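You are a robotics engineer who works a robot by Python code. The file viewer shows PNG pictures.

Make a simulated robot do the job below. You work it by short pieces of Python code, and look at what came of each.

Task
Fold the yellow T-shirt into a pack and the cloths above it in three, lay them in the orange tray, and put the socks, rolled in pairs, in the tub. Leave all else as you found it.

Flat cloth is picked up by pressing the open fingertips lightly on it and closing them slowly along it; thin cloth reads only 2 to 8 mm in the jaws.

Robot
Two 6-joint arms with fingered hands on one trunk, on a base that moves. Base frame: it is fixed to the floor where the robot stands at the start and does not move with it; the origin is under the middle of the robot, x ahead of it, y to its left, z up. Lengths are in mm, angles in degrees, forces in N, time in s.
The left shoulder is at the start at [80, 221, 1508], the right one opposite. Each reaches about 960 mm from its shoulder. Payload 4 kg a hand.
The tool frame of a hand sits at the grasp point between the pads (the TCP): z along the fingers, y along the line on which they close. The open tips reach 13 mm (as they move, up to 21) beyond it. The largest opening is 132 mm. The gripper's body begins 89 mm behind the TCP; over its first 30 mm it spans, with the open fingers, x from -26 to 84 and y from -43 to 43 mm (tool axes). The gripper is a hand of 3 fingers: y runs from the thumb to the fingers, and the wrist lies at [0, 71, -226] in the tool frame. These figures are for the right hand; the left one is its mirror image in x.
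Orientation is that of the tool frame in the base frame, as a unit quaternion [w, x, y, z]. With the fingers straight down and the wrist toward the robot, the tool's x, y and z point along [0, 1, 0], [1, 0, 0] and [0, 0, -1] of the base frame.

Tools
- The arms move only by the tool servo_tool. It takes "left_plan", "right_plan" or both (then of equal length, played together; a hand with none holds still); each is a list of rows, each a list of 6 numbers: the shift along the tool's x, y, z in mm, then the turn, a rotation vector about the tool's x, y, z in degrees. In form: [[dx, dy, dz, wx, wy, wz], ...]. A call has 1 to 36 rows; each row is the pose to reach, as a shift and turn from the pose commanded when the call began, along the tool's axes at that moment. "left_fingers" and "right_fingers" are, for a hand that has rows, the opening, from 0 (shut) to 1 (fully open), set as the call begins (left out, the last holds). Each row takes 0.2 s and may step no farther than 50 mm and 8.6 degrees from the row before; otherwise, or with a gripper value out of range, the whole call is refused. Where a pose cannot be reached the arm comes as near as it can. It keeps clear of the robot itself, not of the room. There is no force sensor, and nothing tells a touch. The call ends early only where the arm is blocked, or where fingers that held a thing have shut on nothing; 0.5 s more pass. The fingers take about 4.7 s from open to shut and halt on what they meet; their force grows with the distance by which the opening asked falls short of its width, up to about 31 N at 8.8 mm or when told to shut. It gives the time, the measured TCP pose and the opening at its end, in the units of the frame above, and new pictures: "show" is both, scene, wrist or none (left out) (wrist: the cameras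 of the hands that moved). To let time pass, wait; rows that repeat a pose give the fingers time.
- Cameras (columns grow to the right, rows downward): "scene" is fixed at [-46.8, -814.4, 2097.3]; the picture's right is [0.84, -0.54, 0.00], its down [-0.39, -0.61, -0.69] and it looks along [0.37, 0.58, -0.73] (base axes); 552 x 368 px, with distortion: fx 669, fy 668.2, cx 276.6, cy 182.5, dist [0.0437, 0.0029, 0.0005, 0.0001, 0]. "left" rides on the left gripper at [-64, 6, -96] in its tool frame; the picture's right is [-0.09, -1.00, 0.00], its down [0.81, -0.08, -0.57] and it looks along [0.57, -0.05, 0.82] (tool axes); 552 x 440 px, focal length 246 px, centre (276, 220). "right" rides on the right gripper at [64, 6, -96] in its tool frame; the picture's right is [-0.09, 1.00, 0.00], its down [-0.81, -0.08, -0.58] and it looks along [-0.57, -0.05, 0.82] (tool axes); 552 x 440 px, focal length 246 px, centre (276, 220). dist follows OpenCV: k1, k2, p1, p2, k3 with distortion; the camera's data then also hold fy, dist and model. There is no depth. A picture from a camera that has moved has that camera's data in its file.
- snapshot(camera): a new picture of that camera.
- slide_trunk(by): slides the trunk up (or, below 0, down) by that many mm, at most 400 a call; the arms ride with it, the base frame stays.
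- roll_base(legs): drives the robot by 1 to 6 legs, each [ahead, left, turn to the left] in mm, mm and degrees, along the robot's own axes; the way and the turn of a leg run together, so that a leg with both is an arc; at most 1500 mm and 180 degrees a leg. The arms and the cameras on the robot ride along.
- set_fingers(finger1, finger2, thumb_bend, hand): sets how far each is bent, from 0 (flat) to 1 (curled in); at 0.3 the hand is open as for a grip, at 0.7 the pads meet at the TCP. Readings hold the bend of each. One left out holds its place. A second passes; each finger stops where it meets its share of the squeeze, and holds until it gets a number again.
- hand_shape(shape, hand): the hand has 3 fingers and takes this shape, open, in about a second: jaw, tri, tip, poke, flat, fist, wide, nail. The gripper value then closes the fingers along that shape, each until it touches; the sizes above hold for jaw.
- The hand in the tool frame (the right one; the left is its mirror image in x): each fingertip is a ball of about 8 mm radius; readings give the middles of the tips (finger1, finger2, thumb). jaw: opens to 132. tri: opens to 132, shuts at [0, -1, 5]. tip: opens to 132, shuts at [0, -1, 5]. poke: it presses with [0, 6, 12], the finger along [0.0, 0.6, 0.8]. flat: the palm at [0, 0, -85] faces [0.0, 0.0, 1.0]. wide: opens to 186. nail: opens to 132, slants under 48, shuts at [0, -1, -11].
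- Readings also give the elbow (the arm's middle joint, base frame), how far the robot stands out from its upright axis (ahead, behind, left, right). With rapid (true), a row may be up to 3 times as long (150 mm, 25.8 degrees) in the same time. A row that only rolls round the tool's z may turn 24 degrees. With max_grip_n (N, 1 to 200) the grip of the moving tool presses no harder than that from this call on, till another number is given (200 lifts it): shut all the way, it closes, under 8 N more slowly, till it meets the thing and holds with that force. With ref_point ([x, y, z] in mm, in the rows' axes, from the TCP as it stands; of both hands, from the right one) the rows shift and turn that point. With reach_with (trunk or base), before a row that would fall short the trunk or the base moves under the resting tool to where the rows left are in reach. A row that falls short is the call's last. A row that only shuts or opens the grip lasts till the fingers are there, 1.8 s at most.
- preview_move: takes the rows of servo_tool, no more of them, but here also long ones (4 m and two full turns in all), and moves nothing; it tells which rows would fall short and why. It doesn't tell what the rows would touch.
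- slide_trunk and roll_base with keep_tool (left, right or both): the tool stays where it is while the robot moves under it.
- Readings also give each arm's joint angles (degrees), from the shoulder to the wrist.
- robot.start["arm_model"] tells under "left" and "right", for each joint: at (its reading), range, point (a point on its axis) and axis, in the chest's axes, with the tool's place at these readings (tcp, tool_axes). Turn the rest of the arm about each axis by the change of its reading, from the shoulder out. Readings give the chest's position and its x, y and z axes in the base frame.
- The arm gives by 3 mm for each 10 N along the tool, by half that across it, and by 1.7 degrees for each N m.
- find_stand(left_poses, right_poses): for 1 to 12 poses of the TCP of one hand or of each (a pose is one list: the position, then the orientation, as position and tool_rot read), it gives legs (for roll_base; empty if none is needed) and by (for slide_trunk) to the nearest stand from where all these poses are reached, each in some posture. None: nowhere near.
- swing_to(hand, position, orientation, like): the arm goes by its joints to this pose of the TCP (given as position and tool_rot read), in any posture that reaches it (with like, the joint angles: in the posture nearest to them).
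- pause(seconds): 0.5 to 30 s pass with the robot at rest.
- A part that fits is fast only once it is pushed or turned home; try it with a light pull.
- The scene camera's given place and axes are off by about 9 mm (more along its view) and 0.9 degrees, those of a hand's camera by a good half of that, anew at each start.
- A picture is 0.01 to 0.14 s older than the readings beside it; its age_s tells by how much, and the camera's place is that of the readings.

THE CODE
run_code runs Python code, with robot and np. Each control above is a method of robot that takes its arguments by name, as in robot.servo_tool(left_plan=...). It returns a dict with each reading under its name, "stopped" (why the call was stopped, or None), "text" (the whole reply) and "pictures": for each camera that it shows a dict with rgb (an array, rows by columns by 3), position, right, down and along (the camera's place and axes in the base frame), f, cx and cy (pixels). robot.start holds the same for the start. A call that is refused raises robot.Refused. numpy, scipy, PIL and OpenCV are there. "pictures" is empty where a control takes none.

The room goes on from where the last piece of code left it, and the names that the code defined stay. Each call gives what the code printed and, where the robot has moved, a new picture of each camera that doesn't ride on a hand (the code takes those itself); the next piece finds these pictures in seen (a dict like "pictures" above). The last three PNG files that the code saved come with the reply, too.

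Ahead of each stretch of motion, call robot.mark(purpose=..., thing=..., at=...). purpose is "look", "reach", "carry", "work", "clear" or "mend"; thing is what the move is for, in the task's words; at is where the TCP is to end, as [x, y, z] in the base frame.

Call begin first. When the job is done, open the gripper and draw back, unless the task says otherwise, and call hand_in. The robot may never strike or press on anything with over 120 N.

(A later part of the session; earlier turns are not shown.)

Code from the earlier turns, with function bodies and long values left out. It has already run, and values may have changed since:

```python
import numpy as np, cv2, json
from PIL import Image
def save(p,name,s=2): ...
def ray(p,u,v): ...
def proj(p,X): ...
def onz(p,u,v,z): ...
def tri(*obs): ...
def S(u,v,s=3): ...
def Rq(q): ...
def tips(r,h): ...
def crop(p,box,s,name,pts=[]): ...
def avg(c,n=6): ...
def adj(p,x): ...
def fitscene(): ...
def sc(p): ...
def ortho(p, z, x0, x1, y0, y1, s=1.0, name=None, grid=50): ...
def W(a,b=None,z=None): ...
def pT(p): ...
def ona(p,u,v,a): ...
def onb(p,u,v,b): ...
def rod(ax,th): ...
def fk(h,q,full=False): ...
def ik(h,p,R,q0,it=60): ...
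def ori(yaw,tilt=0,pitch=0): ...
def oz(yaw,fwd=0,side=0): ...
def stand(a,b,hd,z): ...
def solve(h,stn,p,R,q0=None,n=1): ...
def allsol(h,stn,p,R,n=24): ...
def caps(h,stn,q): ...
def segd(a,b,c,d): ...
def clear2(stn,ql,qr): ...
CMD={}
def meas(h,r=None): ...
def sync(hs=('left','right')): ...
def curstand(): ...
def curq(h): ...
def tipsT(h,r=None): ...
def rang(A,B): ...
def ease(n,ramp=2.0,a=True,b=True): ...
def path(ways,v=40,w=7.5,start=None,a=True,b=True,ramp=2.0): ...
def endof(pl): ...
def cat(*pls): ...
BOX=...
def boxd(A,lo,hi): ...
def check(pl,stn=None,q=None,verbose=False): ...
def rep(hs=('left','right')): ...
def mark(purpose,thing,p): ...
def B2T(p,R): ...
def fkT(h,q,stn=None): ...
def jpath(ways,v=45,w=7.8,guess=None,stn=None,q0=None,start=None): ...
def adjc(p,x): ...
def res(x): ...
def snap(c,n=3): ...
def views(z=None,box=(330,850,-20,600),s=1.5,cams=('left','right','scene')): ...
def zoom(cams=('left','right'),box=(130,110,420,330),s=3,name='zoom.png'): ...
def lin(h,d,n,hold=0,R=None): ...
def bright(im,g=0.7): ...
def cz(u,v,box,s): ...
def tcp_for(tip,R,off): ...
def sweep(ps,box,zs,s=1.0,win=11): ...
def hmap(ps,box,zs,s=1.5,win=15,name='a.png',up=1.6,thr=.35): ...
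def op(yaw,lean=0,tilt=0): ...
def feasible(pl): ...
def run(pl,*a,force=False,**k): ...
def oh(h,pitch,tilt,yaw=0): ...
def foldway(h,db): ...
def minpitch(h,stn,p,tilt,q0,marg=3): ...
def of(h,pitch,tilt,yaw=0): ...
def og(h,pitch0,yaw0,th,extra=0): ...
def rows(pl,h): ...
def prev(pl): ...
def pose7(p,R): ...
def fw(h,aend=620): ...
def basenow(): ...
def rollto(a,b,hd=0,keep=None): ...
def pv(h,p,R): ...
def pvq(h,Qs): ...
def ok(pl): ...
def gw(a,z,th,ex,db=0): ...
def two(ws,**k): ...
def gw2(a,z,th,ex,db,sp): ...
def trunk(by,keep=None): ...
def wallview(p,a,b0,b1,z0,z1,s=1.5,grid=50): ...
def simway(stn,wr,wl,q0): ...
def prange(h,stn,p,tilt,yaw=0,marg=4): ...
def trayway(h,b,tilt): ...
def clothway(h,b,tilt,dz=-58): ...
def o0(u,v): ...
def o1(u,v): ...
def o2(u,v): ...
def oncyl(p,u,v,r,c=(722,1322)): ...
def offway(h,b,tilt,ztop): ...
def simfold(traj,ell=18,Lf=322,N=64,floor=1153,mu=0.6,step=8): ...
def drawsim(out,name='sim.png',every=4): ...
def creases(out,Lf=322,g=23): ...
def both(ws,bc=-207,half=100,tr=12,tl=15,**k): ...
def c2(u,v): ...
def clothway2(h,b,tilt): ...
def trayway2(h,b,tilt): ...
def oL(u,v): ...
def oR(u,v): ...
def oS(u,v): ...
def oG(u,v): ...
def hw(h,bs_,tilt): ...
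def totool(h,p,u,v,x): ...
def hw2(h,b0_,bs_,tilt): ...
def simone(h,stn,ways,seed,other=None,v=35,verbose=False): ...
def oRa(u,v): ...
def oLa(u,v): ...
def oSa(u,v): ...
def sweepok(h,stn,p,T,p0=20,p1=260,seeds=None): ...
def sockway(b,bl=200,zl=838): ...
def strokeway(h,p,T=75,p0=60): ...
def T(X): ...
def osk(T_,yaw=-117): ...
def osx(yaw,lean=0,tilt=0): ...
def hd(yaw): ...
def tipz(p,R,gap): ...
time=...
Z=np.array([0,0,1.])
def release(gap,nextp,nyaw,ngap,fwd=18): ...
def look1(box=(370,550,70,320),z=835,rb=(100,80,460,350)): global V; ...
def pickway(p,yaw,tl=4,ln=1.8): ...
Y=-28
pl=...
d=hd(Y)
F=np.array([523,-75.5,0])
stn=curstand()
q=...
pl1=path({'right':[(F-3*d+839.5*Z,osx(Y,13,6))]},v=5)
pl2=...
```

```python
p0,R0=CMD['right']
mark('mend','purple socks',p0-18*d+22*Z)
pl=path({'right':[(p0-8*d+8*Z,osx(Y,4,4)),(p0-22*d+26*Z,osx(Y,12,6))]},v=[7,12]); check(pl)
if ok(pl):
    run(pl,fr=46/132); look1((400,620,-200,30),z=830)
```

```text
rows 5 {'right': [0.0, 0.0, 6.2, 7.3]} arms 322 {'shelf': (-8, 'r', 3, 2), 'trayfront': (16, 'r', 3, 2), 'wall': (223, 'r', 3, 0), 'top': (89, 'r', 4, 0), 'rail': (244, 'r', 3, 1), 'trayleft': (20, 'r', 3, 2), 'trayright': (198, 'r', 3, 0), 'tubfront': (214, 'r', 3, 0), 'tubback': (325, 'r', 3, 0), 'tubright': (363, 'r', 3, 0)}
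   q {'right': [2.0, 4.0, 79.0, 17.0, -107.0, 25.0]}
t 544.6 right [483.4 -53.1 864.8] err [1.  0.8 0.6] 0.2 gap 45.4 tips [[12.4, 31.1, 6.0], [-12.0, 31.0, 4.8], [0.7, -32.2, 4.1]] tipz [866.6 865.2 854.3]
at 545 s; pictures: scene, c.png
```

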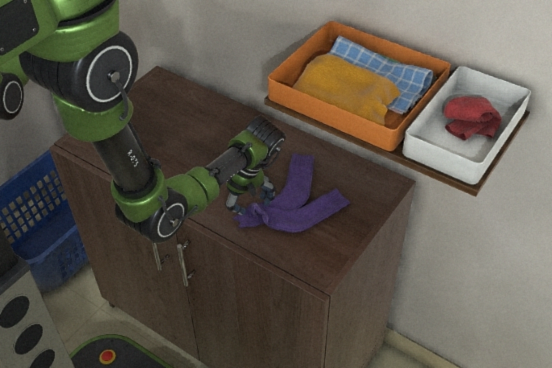

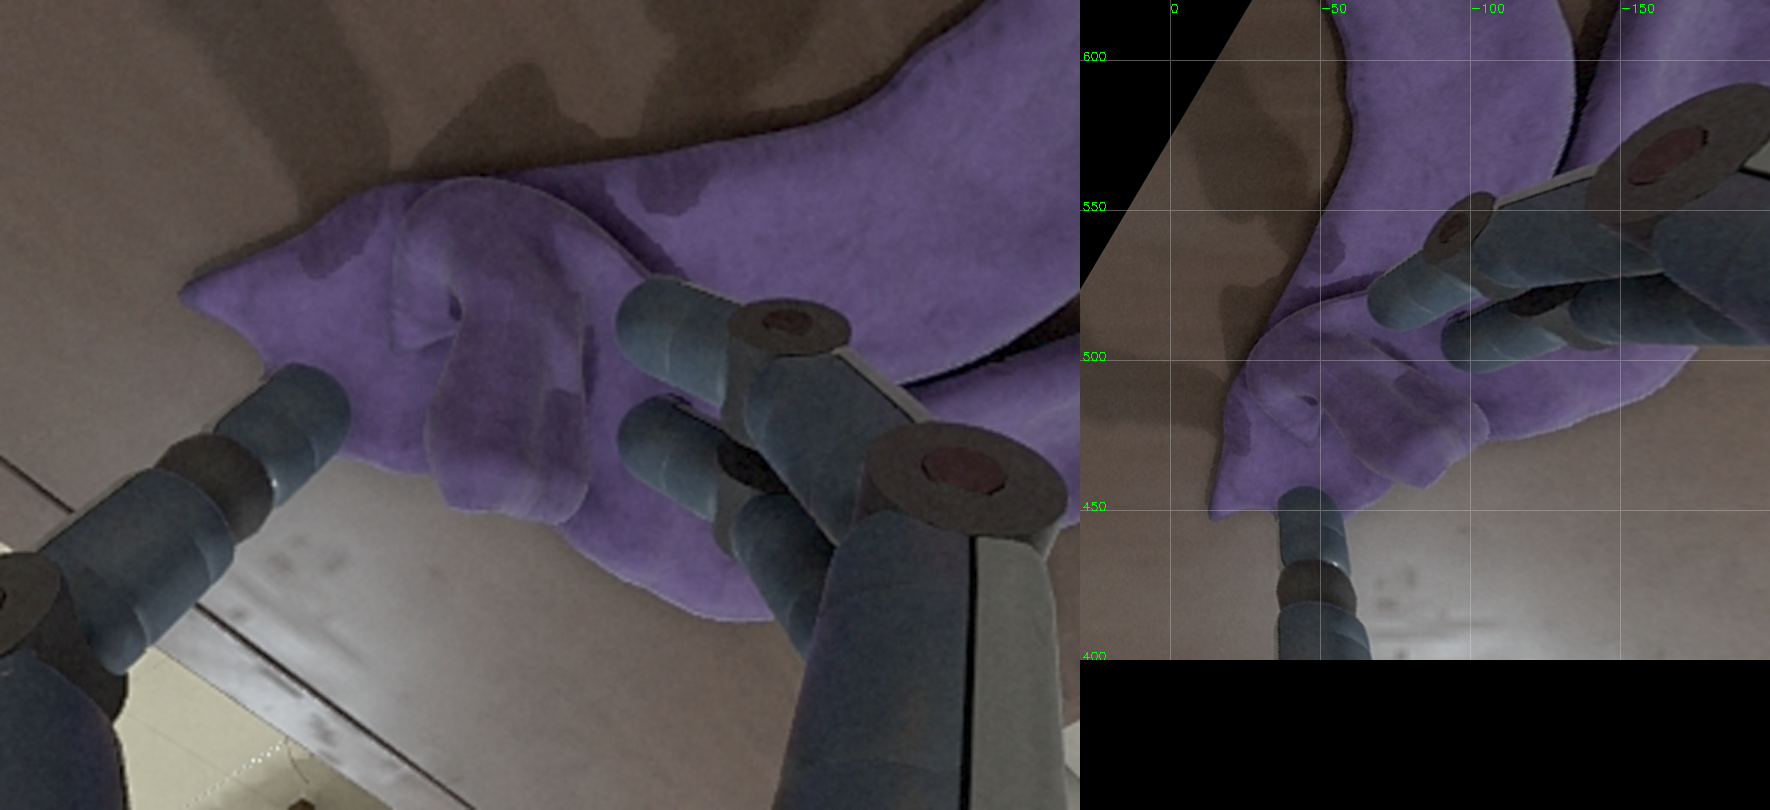

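```python
def shelfclear(pl):
    stn=curstand(); q=curq('right'); m=999
    for p_,R_ in pl['right']:
        q=solve('right',stn,p_,R_,q)[0]; c_=caps('right',stn,q)
        for j in (2,3,4,5,6):
            A_=c_[j][0]+(c_[j][1]-c_[j][0])*np.linspace(0,1,10)[:,None]
            m=min(m,min(boxd(A_,*BOX[k]) for k in('shelf','trayfront'))-c_[j][2])
    return round(m)
G=np.array([492,-58,834.4])
pl=path({'right':[(G-6*d+13*Z,osx(Y,7,7)),(G-1*d+6*Z,osx(Y,4,4)),(G,osx(Y,3.2,2))]},v=[10,8,5]); check(pl); sc=shelfclear(pl); print(sc)
if sc>=-2 and ok(pl):
    mark('reach','both purple toes',G)
    run(pl,fr=37/132); look1((400,620,-200,30),z=830)
```

```text
rows 6 {'right': [0.0, 0.0, 7.1, 5.5]} arms 322 {'shelf': (0, 'r', 3, 2), 'trayfront': (24, 'r', 3, 1), 'wall': (235, 'r', 3, 5), 'top': (84, 'r', 4, 5), 'rail': (250, 'r', 3, 3), 'trayleft': (28, 'r', 3, 0), 'trayright': (203, 'r', 3, 2), 'tubfront': (218, 'r', 3, 2), 'tubback': (341, 'r', 3, 4), 'tubright': (367, 'r', 3, 2)}
   q {'right': [3.0, 15.0, 60.0, 17.0, -107.0, 25.0]}
0
t 546.3 right [492.5 -56.5 836.8] err [0.5 1.5 2.4] 0.5 gap 37.4 tips [[11.9, 27.2, 5.4], [-12.5, 26.2, 3.7], [-0.5, -26.9, 4.4]] tipz [833.2 833.9 831.1]
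at 546 s; pictures: scene, c.png
```

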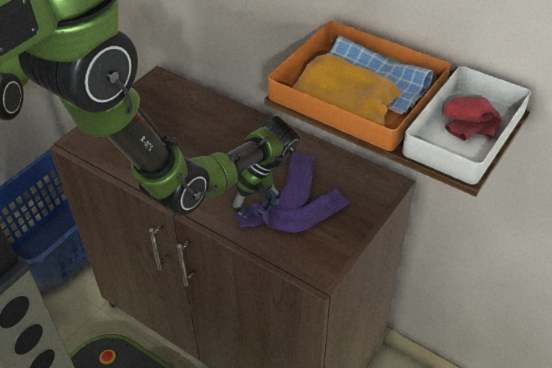

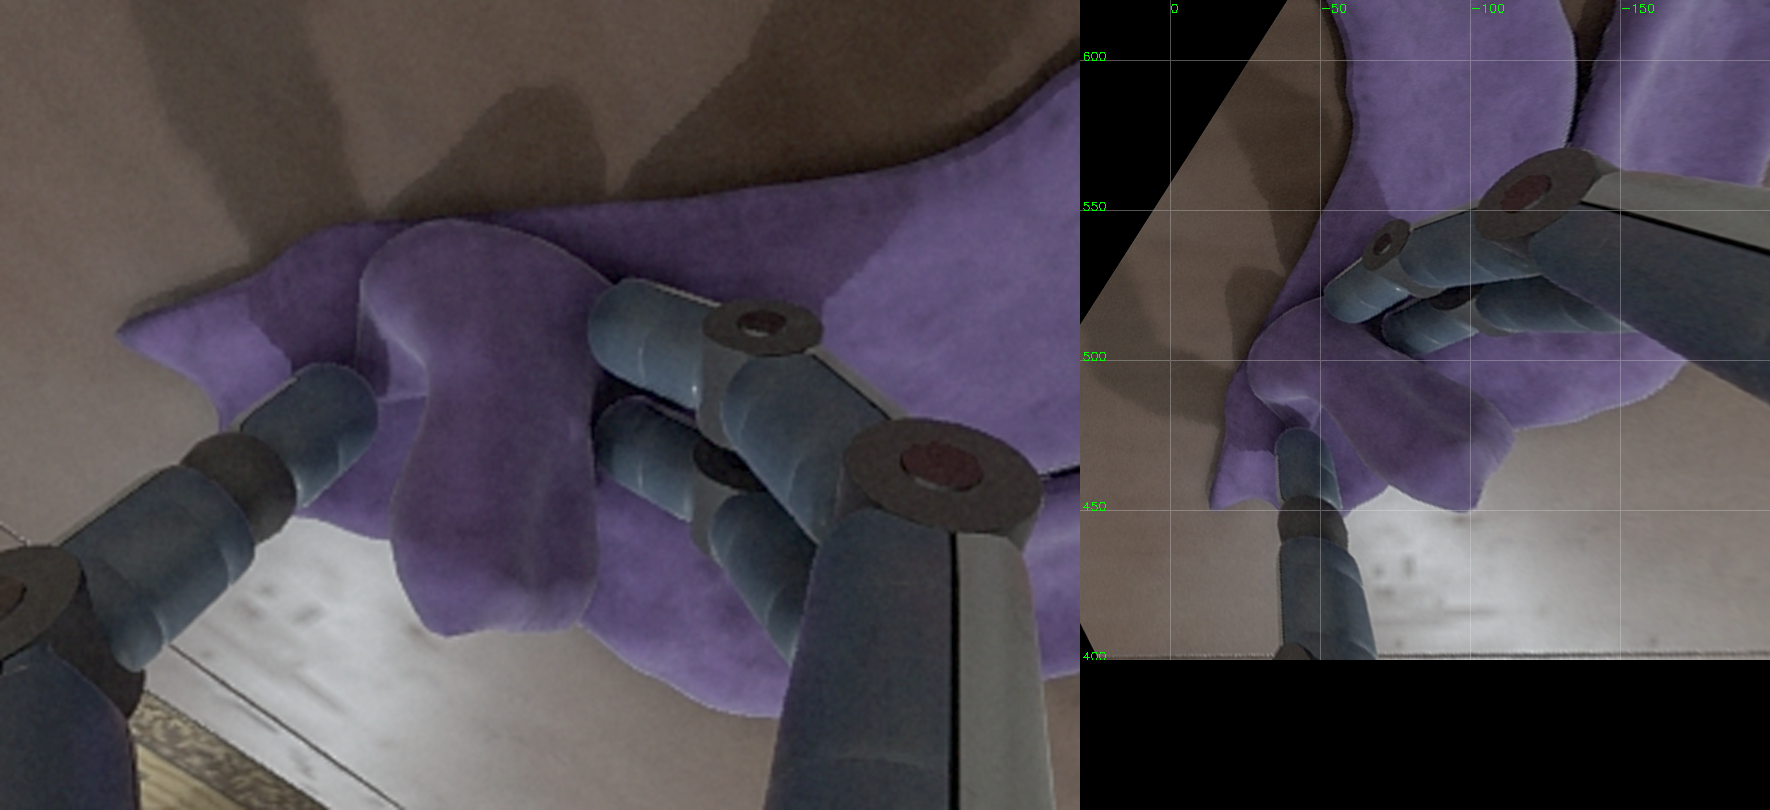

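```python
run({'right':lin('right',[0,0,0],1,0)},fr=0,max_grip_n=200)
p0=CMD['right'][0]
pl=path({'right':[(p0-6*d+10*Z,osx(Y,9,5)),(p0-24*d+42*Z,osx(Y,22,8))]},v=[8,16],w=7); sc=shelfclear(pl); print(sc)
if sc>=-2 and ok(pl):
    mark('carry','purple socks',[460,-30,845])
    run(pl); look1((400,620,-200,30),z=830)
```

```text
t 549.2 right [493.3 -57.  836.4] err [1.3 1.  2. ] 0.3 gap 1.6 tips [[12.0, 7.8, 5.8], [-12.1, 7.6, 3.5], [0.7, -9.5, 3.1]] tipz [831.5 832.9 832.8]
4
t 551.1 right [471.5 -45.7 877. ] err [0.6 1.1 0.6] 0.2 gap 1.6 tips [[12.0, 7.8, 5.8], [-12.1, 7.6, 3.5], [0.0, -7.4, 2.6]] tipz [876.2 875.  871.8]
at 552 s; pictures: scene, c.png
```

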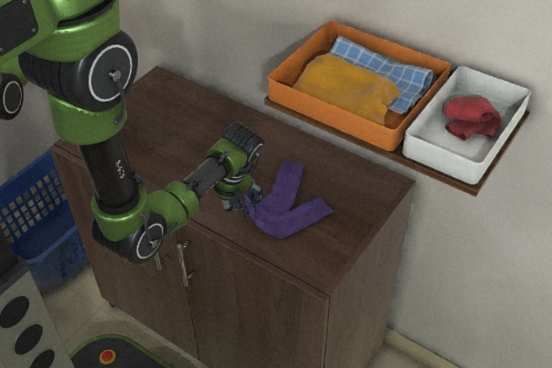

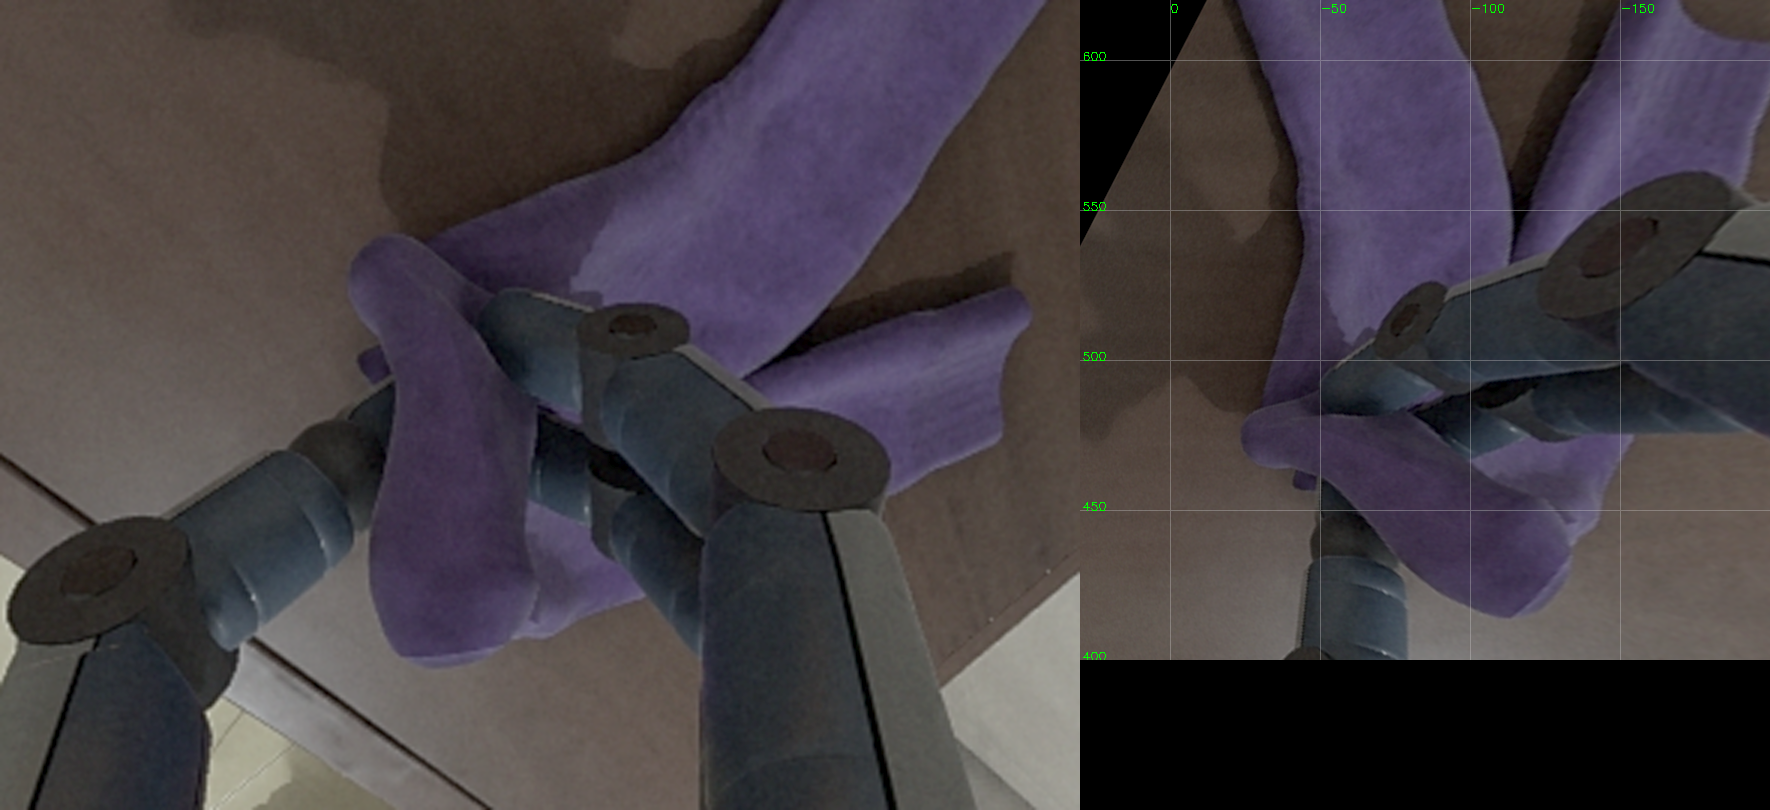

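```python
pl=path({'right':[([466,-20,980],oz(-30,38,4)),([478,70,1100],oz(-55,36)),([492,170,1140],oz(-92,14)),([500,230,1138],oz(-118,4))]},v=[28,32,30,22],w=6); check(pl); sc=shelfclear(pl)
if sc>=-2 and ok(pl):
    run(pl); time.sleep(1.5)
    V={c:snap(c,2) for c in('left','right','scene')}
    Image.fromarray(bright(np.hstack([V[c]['rgb'] for c in('left','right')]),.6)).resize((1656,660),Image.LANCZOS).save('hands.png')
    Image.fromarray(bright(crop(V['scene'],(80,40,260,220),5,'c.png'))).save('c.png')
```

```text
rows 22 {'right': [0.0, 0.0, 14.0, 10.5]} arms 171 {'shelf': (67, 'r', 3, 0), 'trayfront': (74, 'r', 3, 0), 'wall': (258, 'r', 6, 21), 'top': (126, 'r', 4, 0), 'rail': (151, 'r', 6, 20), 'trayleft': (80, 'r', 3, 0), 'trayright': (246, 'r', 3, 0), 'tubfront': (261, 'r', 3, 0), 'tubback': (428, 'r', 3, 0), 'tubright': (406, 'r', 3, 0)}
   q {'right': [-33.0, 15.0, 111.0, 16.0, -87.0, 155.0]}
t 560.8 right [ 499.5  230.  1138.9] err [-0.5  0.   0.9] 0.2 gap 1.3 tips [[12.2, 7.0, 4.8], [-12.0, 7.3, 3.9], [0.4, -7.3, 3.2]] tipz [1134.7 1134.  1136. ]
at 562 s; pictures: scene, hands.png, c.png
```

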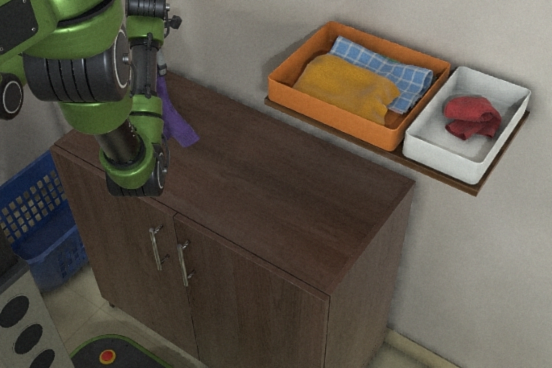

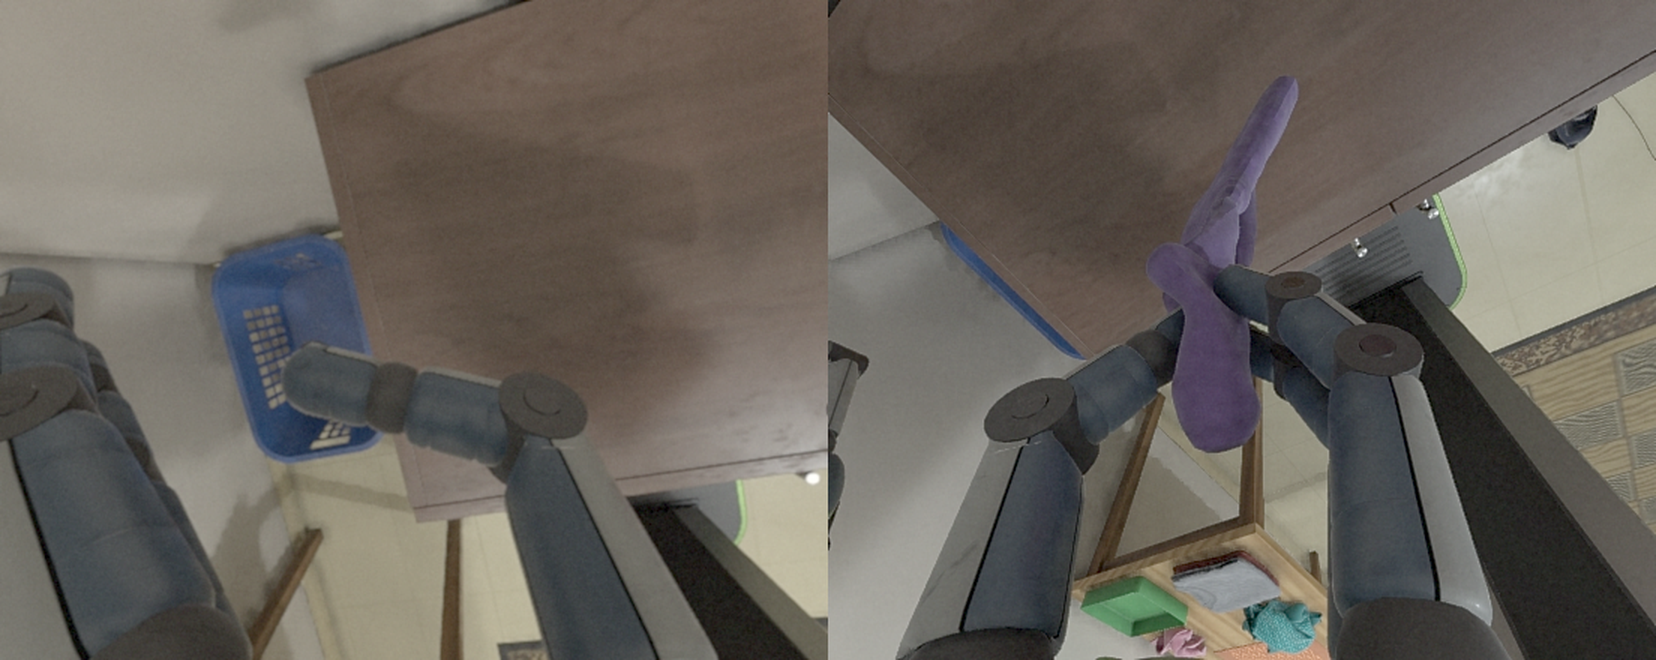

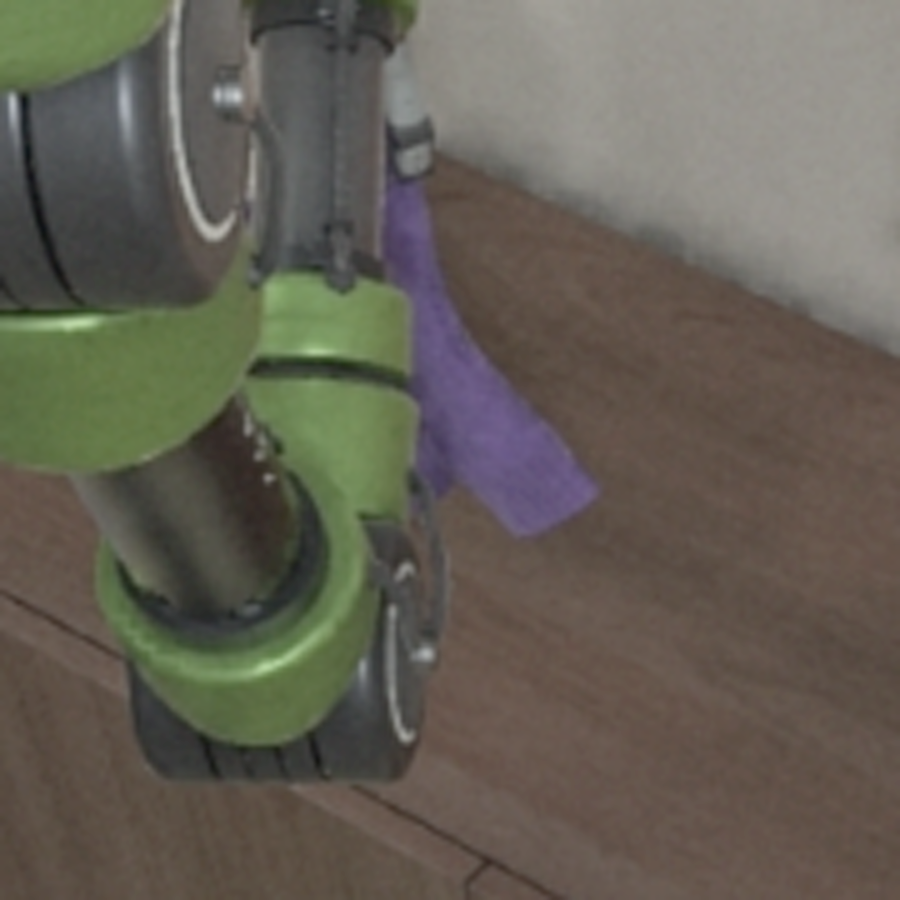

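```python
V={c:snap(c,3) for c in('right','scene')}
br=(200,35,340,235); bs=(150,80,215,160)
Image.fromarray(bright(crop(V['right'],br,5,'c2.png'),.6)).save('c2.png'); Image.fromarray(bright(crop(V['scene'],bs,10,'c.png'),.6)).save('c.png')
```

```text
at 562 s; pictures: c2.png, c.png
```

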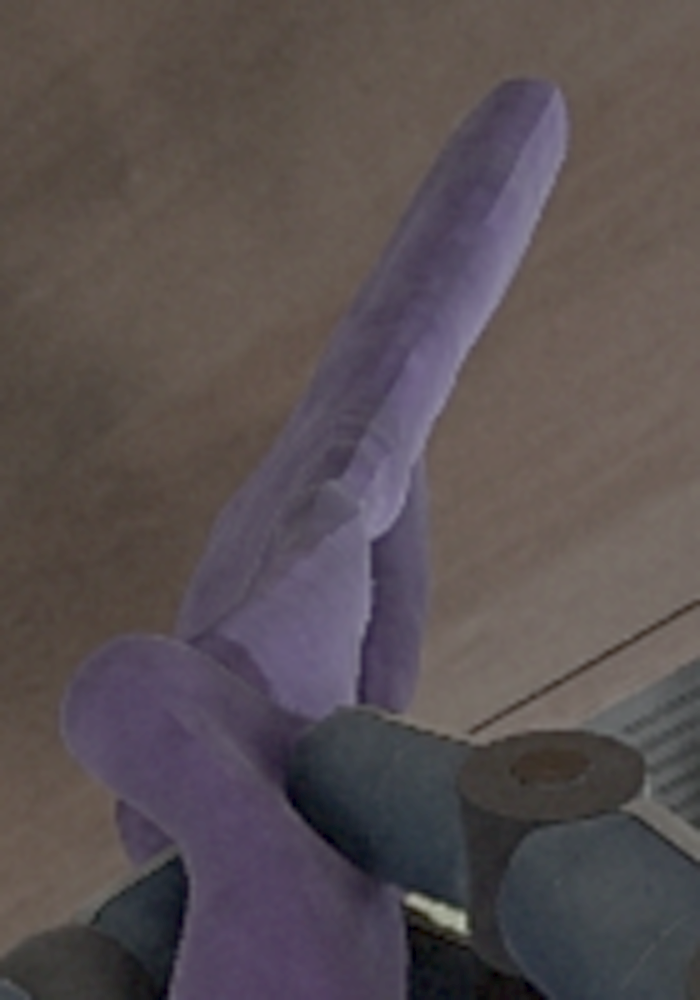

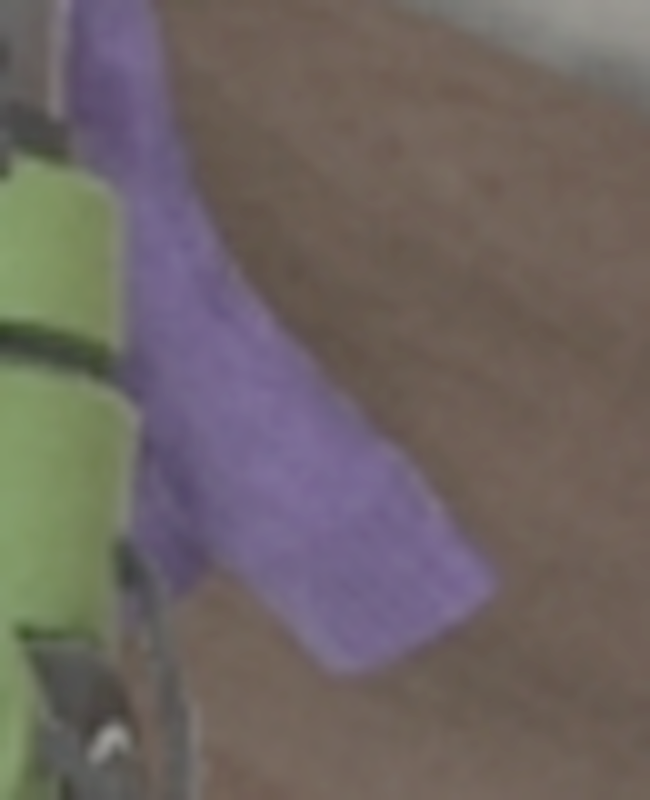

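```python
for s_,r_ in (((497,585),(540,85)),((345,675),(500,230)),((205,570),(425,470)),((175,600),(420,560))):
    X,e=tri((V['scene'],*cz(*s_,bs,10)),(V['right'],*cz(*r_,br,5))); print(X,e,(CMD['right'][1].T@(X-CMD['right'][0])).round())
```

```text
[548.6 160.7 924.7] [0.2, 0.2] [ 62.  45. 216.]
[523.9 185.6 900.1] [6.5, 6.5] [ 27.  36. 239.]
[499.3 218.5 938.5] [3.4, 3.4] [ -7.  17. 199.]
[485.5 225.4 937.1] [9.9, 9.9] [-23.  17. 199.]
at 562 s; pictures: none, as the robot has not moved
```

```python
pl=path({'right':[([502,292,1088],osx(-92,-12,4)),([502,262,1058],osx(-86,-14,2)),([502,195,1016],osx(-86,-12,0))]},v=[22,20,30],w=6); check(pl)
if ok(pl):
    mark('carry','purple socks',[500,110,895])
    run(pl); time.sleep(.6)
    def look2(box=(380,620,20,400),z=826):
        global V
        V={c:snap(c,2) for c in('left','right','scene')}
        Image.fromarray(bright(np.hstack([V[c]['rgb'] for c in('left','right')]),.6)).resize((1656,660),Image.LANCZOS).save('hands.png')
        Image.fromarray(bright(np.hstack([ortho(V[c],z,*box,2.2) for c in('right','left')]),.6)).save('top.png')
    look2()
```

```text
rows 11 {'right': [0.0, 0.0, 19.3, 6.1]} arms 119 {'shelf': (76, 'r', 3, 10), 'trayfront': (74, 'r', 3, 10), 'wall': (236, 'r', 6, 10), 'top': (263, 'r', 4, 10), 'rail': (152, 'r', 6, 0), 'trayleft': (76, 'r', 3, 10), 'trayright': (376, 'r', 3, 10), 'tubfront': (393, 'r', 3, 10), 'tubback': (480, 'r', 3, 10), 'tubright': (529, 'r', 1, 10)}
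   q {'right': [-20.0, 10.0, 93.0, 50.0, -86.0, 110.0]}
t 564.6 right [ 501.7  195.4 1016.9] err [-0.3  0.4  0.9] 0.3 gap 1.3 tips [[12.2, 7.0, 4.8], [-12.0, 7.3, 3.9], [0.4, -7.3, 3.2]] tipz [1010.8 1011.5 1015.3]
at 566 s; pictures: scene, hands.png, top.png
```

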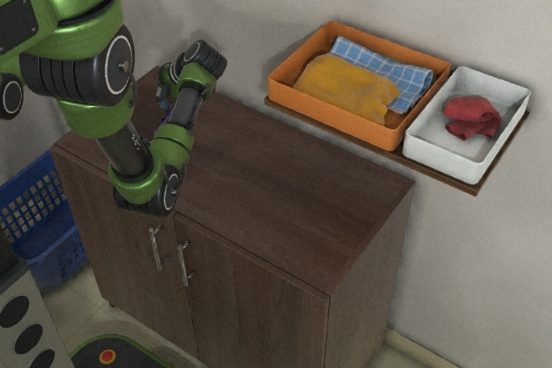

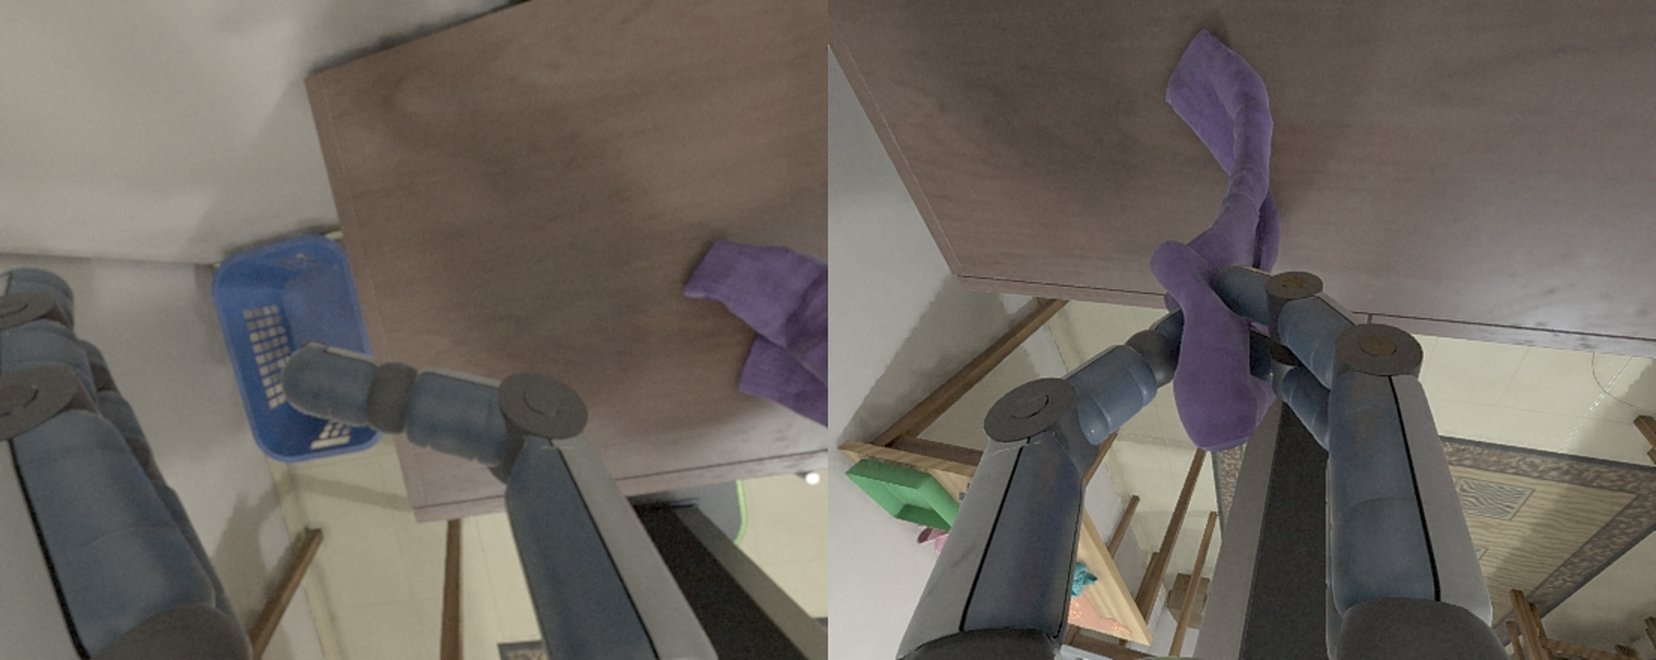

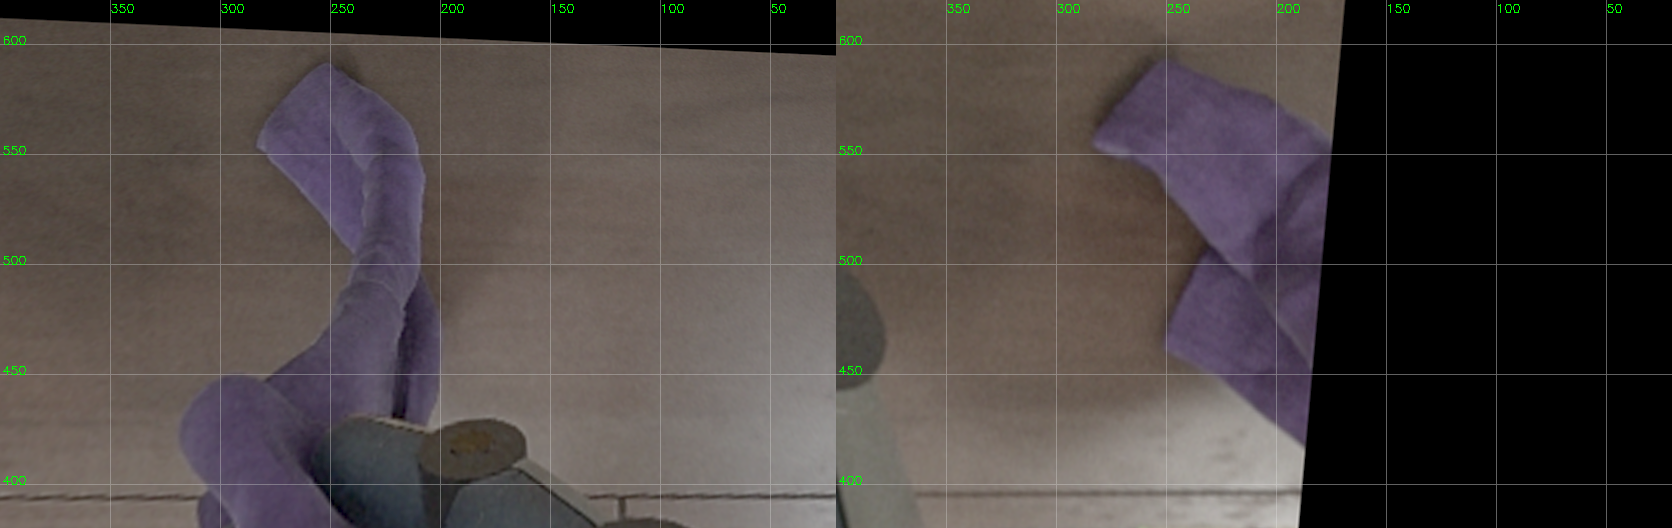

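```python
pl=path({'right':[([500,135,955],osx(-86,4,0)),([497,92,902],osx(-86,26,0)),([493,104,874],osx(-87,40,0)),([491,124,857],osx(-88,44,0))]},v=[26,20,12,10],w=7); check(pl); sc=shelfclear(pl)
if sc>=-2 and ok(pl):
    mark('work','purple socks',pl['right'][-1][0])
    run(pl); look2((380,620,20,320))
```

```text
rows 14 {'right': [0.0, 0.0, 28.1, 6.9]} arms 163 {'shelf': (63, 'r', 3, 2), 'trayfront': (68, 'r', 3, 2), 'wall': (237, 'r', 6, 0), 'top': (75, 'r', 4, 13), 'rail': (168, 'r', 3, 0), 'trayleft': (70, 'r', 3, 2), 'trayright': (369, 'r', 3, 2), 'tubfront': (385, 'r', 3, 2), 'tubback': (476, 'r', 3, 1), 'tubright': (527, 'r', 1, 1)}
   q {'right': [-37.0, 24.0, 46.0, -3.0, -73.0, 126.0]}
t 568.8 right [491.1 124.1 858.1] err [0.1 0.1 1.1] 0.3 gap 1.6 tips [[12.0, 7.7, 5.0], [-12.0, 7.3, 3.9], [-0.3, -6.0, 2.4]] tipz [859.8 860.4 852.2]
at 569 s; pictures: scene, hands.png, top.png
```

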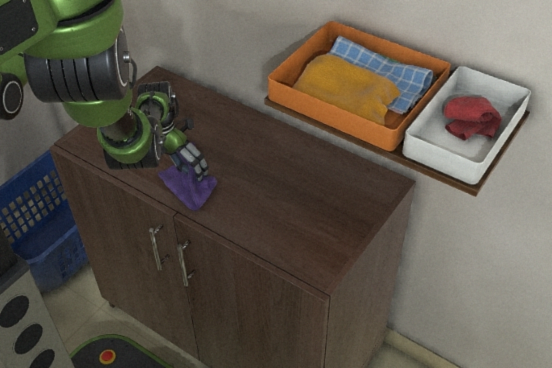

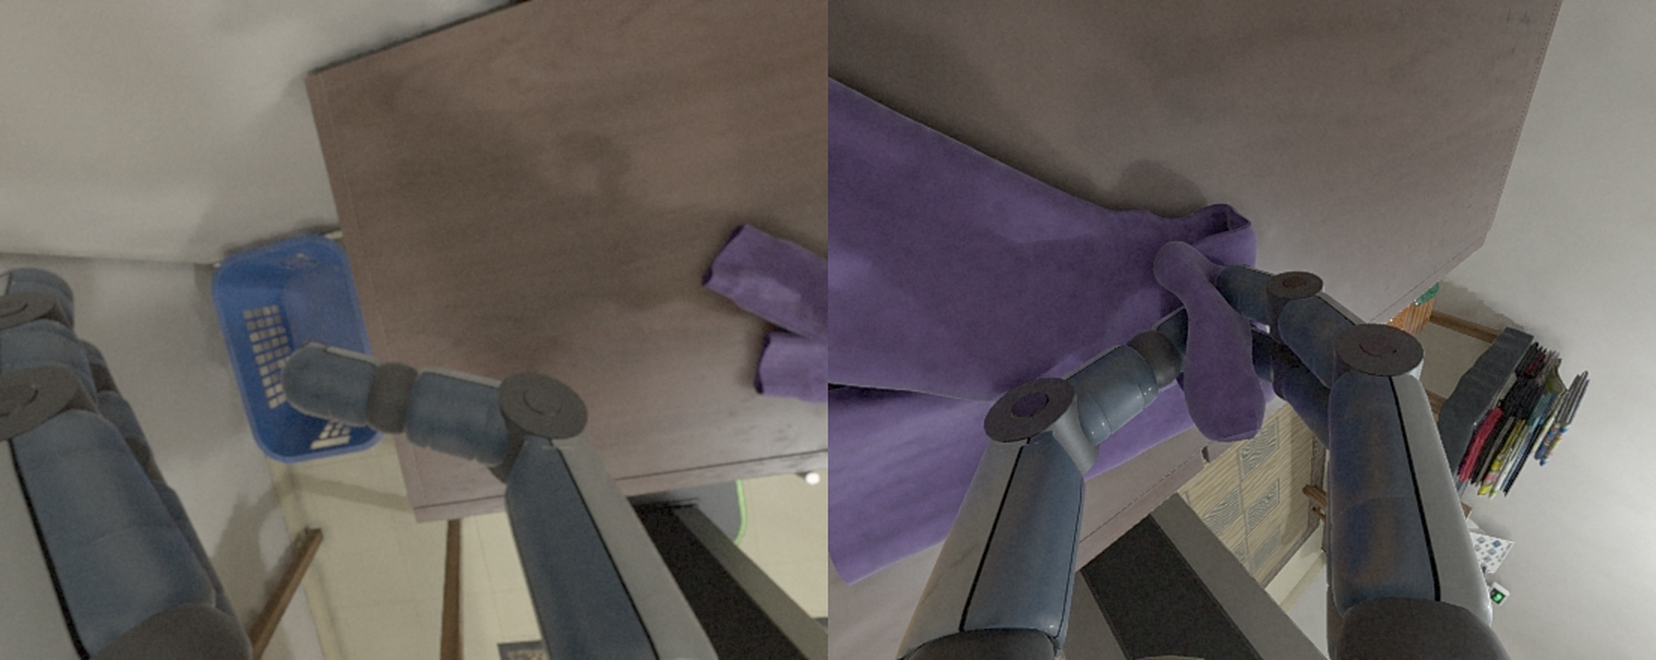

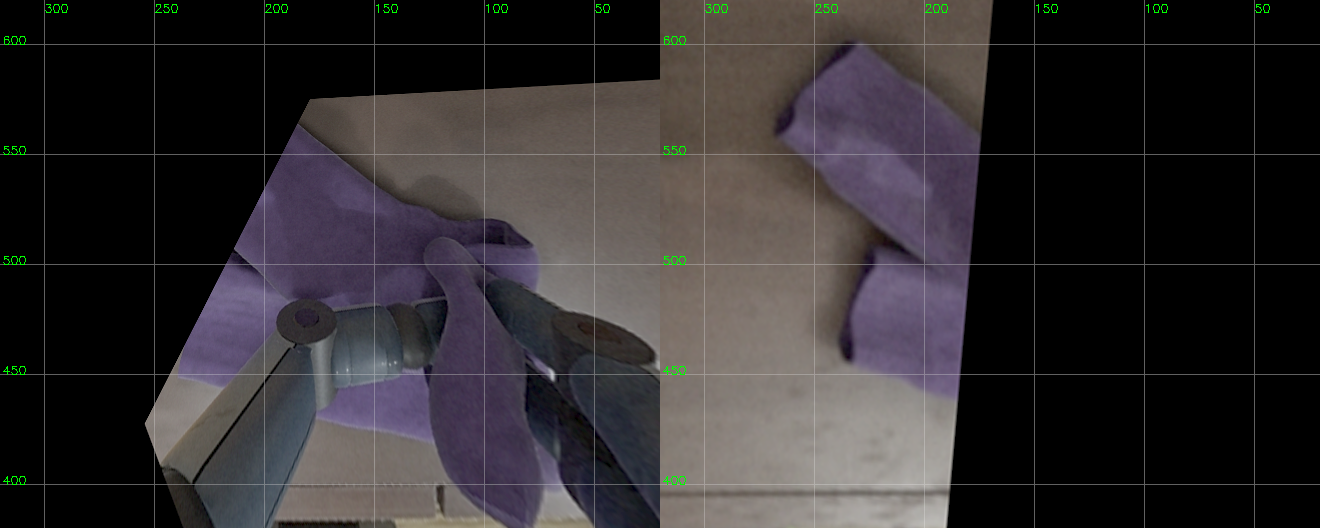

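```python
V={c:snap(c,3) for c in('right','scene')}
Image.fromarray(bright(crop(V['scene'],(145,140,235,220),10,'c.png'),.55)).save('c.png')
Image.fromarray(bright(crop(V['right'],(150,110,360,320),4,'c2.png'),.5)).save('c2.png')
```

```text
at 573 s; pictures: c.png, c2.png
```

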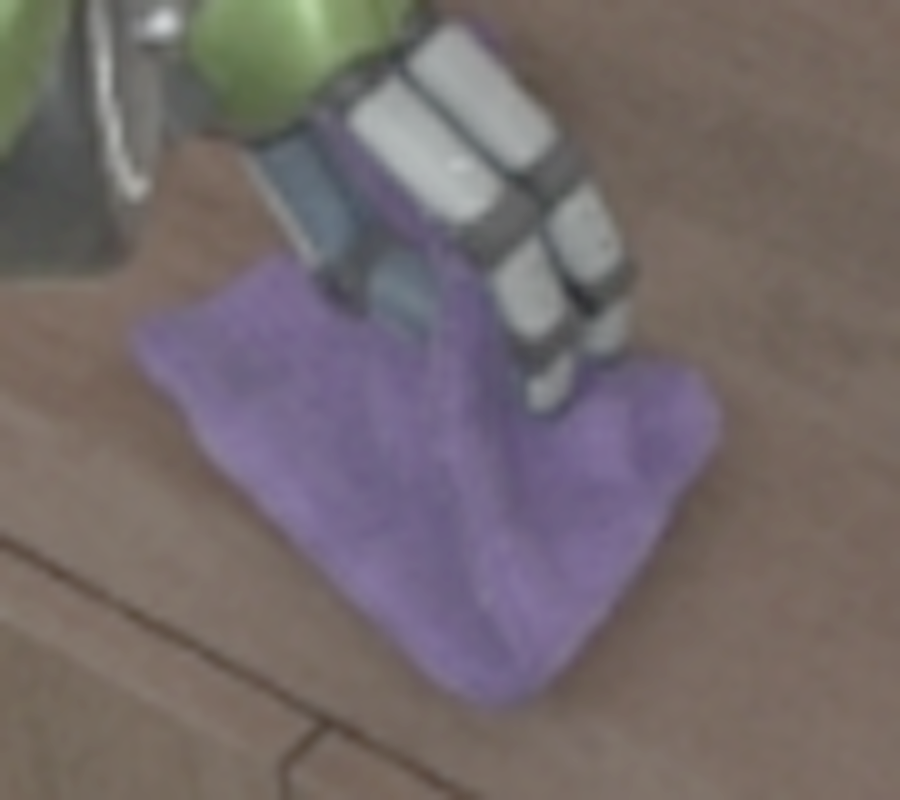

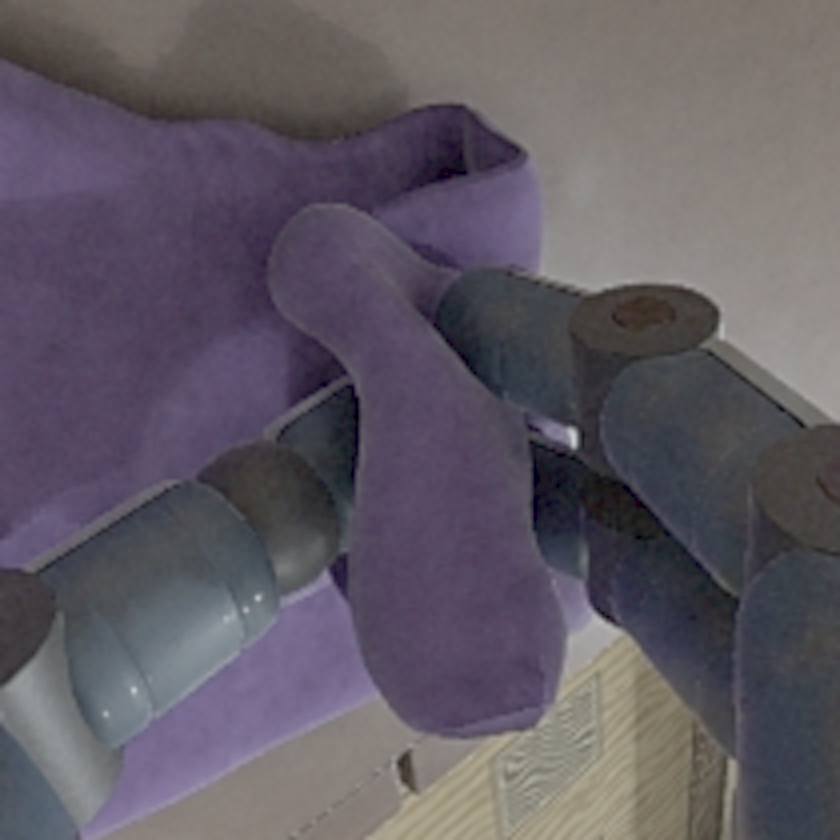

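```python
mark('clear','purple socks',[495,170,885])
run({'right':lin('right',[0,0,0],1,0)},fr=25/132)
pl=path({'right':[([492,146,862],osx(-88,44)),([498,172,888],osx(-95,34)),([545,205,905],osx(-122,6))]},v=[11,16,22],w=7.5); check(pl)
if ok(pl):
    mark('reach','upper purple cuff',[560,222,833])
    run(pl,fr=34/132); look2((380,620,20,320),830)
```

```text
t 574.4 right [491.  124.2 857.9] err [-0.   0.2  0.9] 0.3 gap 25.6 tips [[12.8, 21.9, 4.6], [-11.9, 21.1, 5.4], [-0.5, -21.5, 3.6]] tipz [869.7 868.6 840.4]
rows 11 {'right': [0.0, 0.0, 27.7, 6.3]} arms 133 {'shelf': (142, 'r', 3, 10), 'trayfront': (151, 'r', 3, 10), 'wall': (203, 'r', 6, 10), 'top': (75, 'r', 4, 0), 'rail': (200, 'r', 3, 8), 'trayleft': (152, 'r', 3, 10), 'trayright': (413, 'r', 1, 10), 'tubfront': (427, 'r', 1, 10), 'tubback': (542, 'r', 3, 10), 'tubright': (563, 'r', 1, 10)}
   q {'right': [-29.0, 18.0, 68.0, 19.0, -57.0, 144.0]}
t 577.3 right [545.  205.4 906.2] err [-0.   0.4  1.2] 0.3 gap 33.3 tips [[11.5, 24.6, 4.9], [-11.9, 25.4, 5.1], [-0.2, -26.9, 4.7]] tipz [903.8 903.7 898.8]
at 577 s; pictures: scene, hands.png, top.png
```

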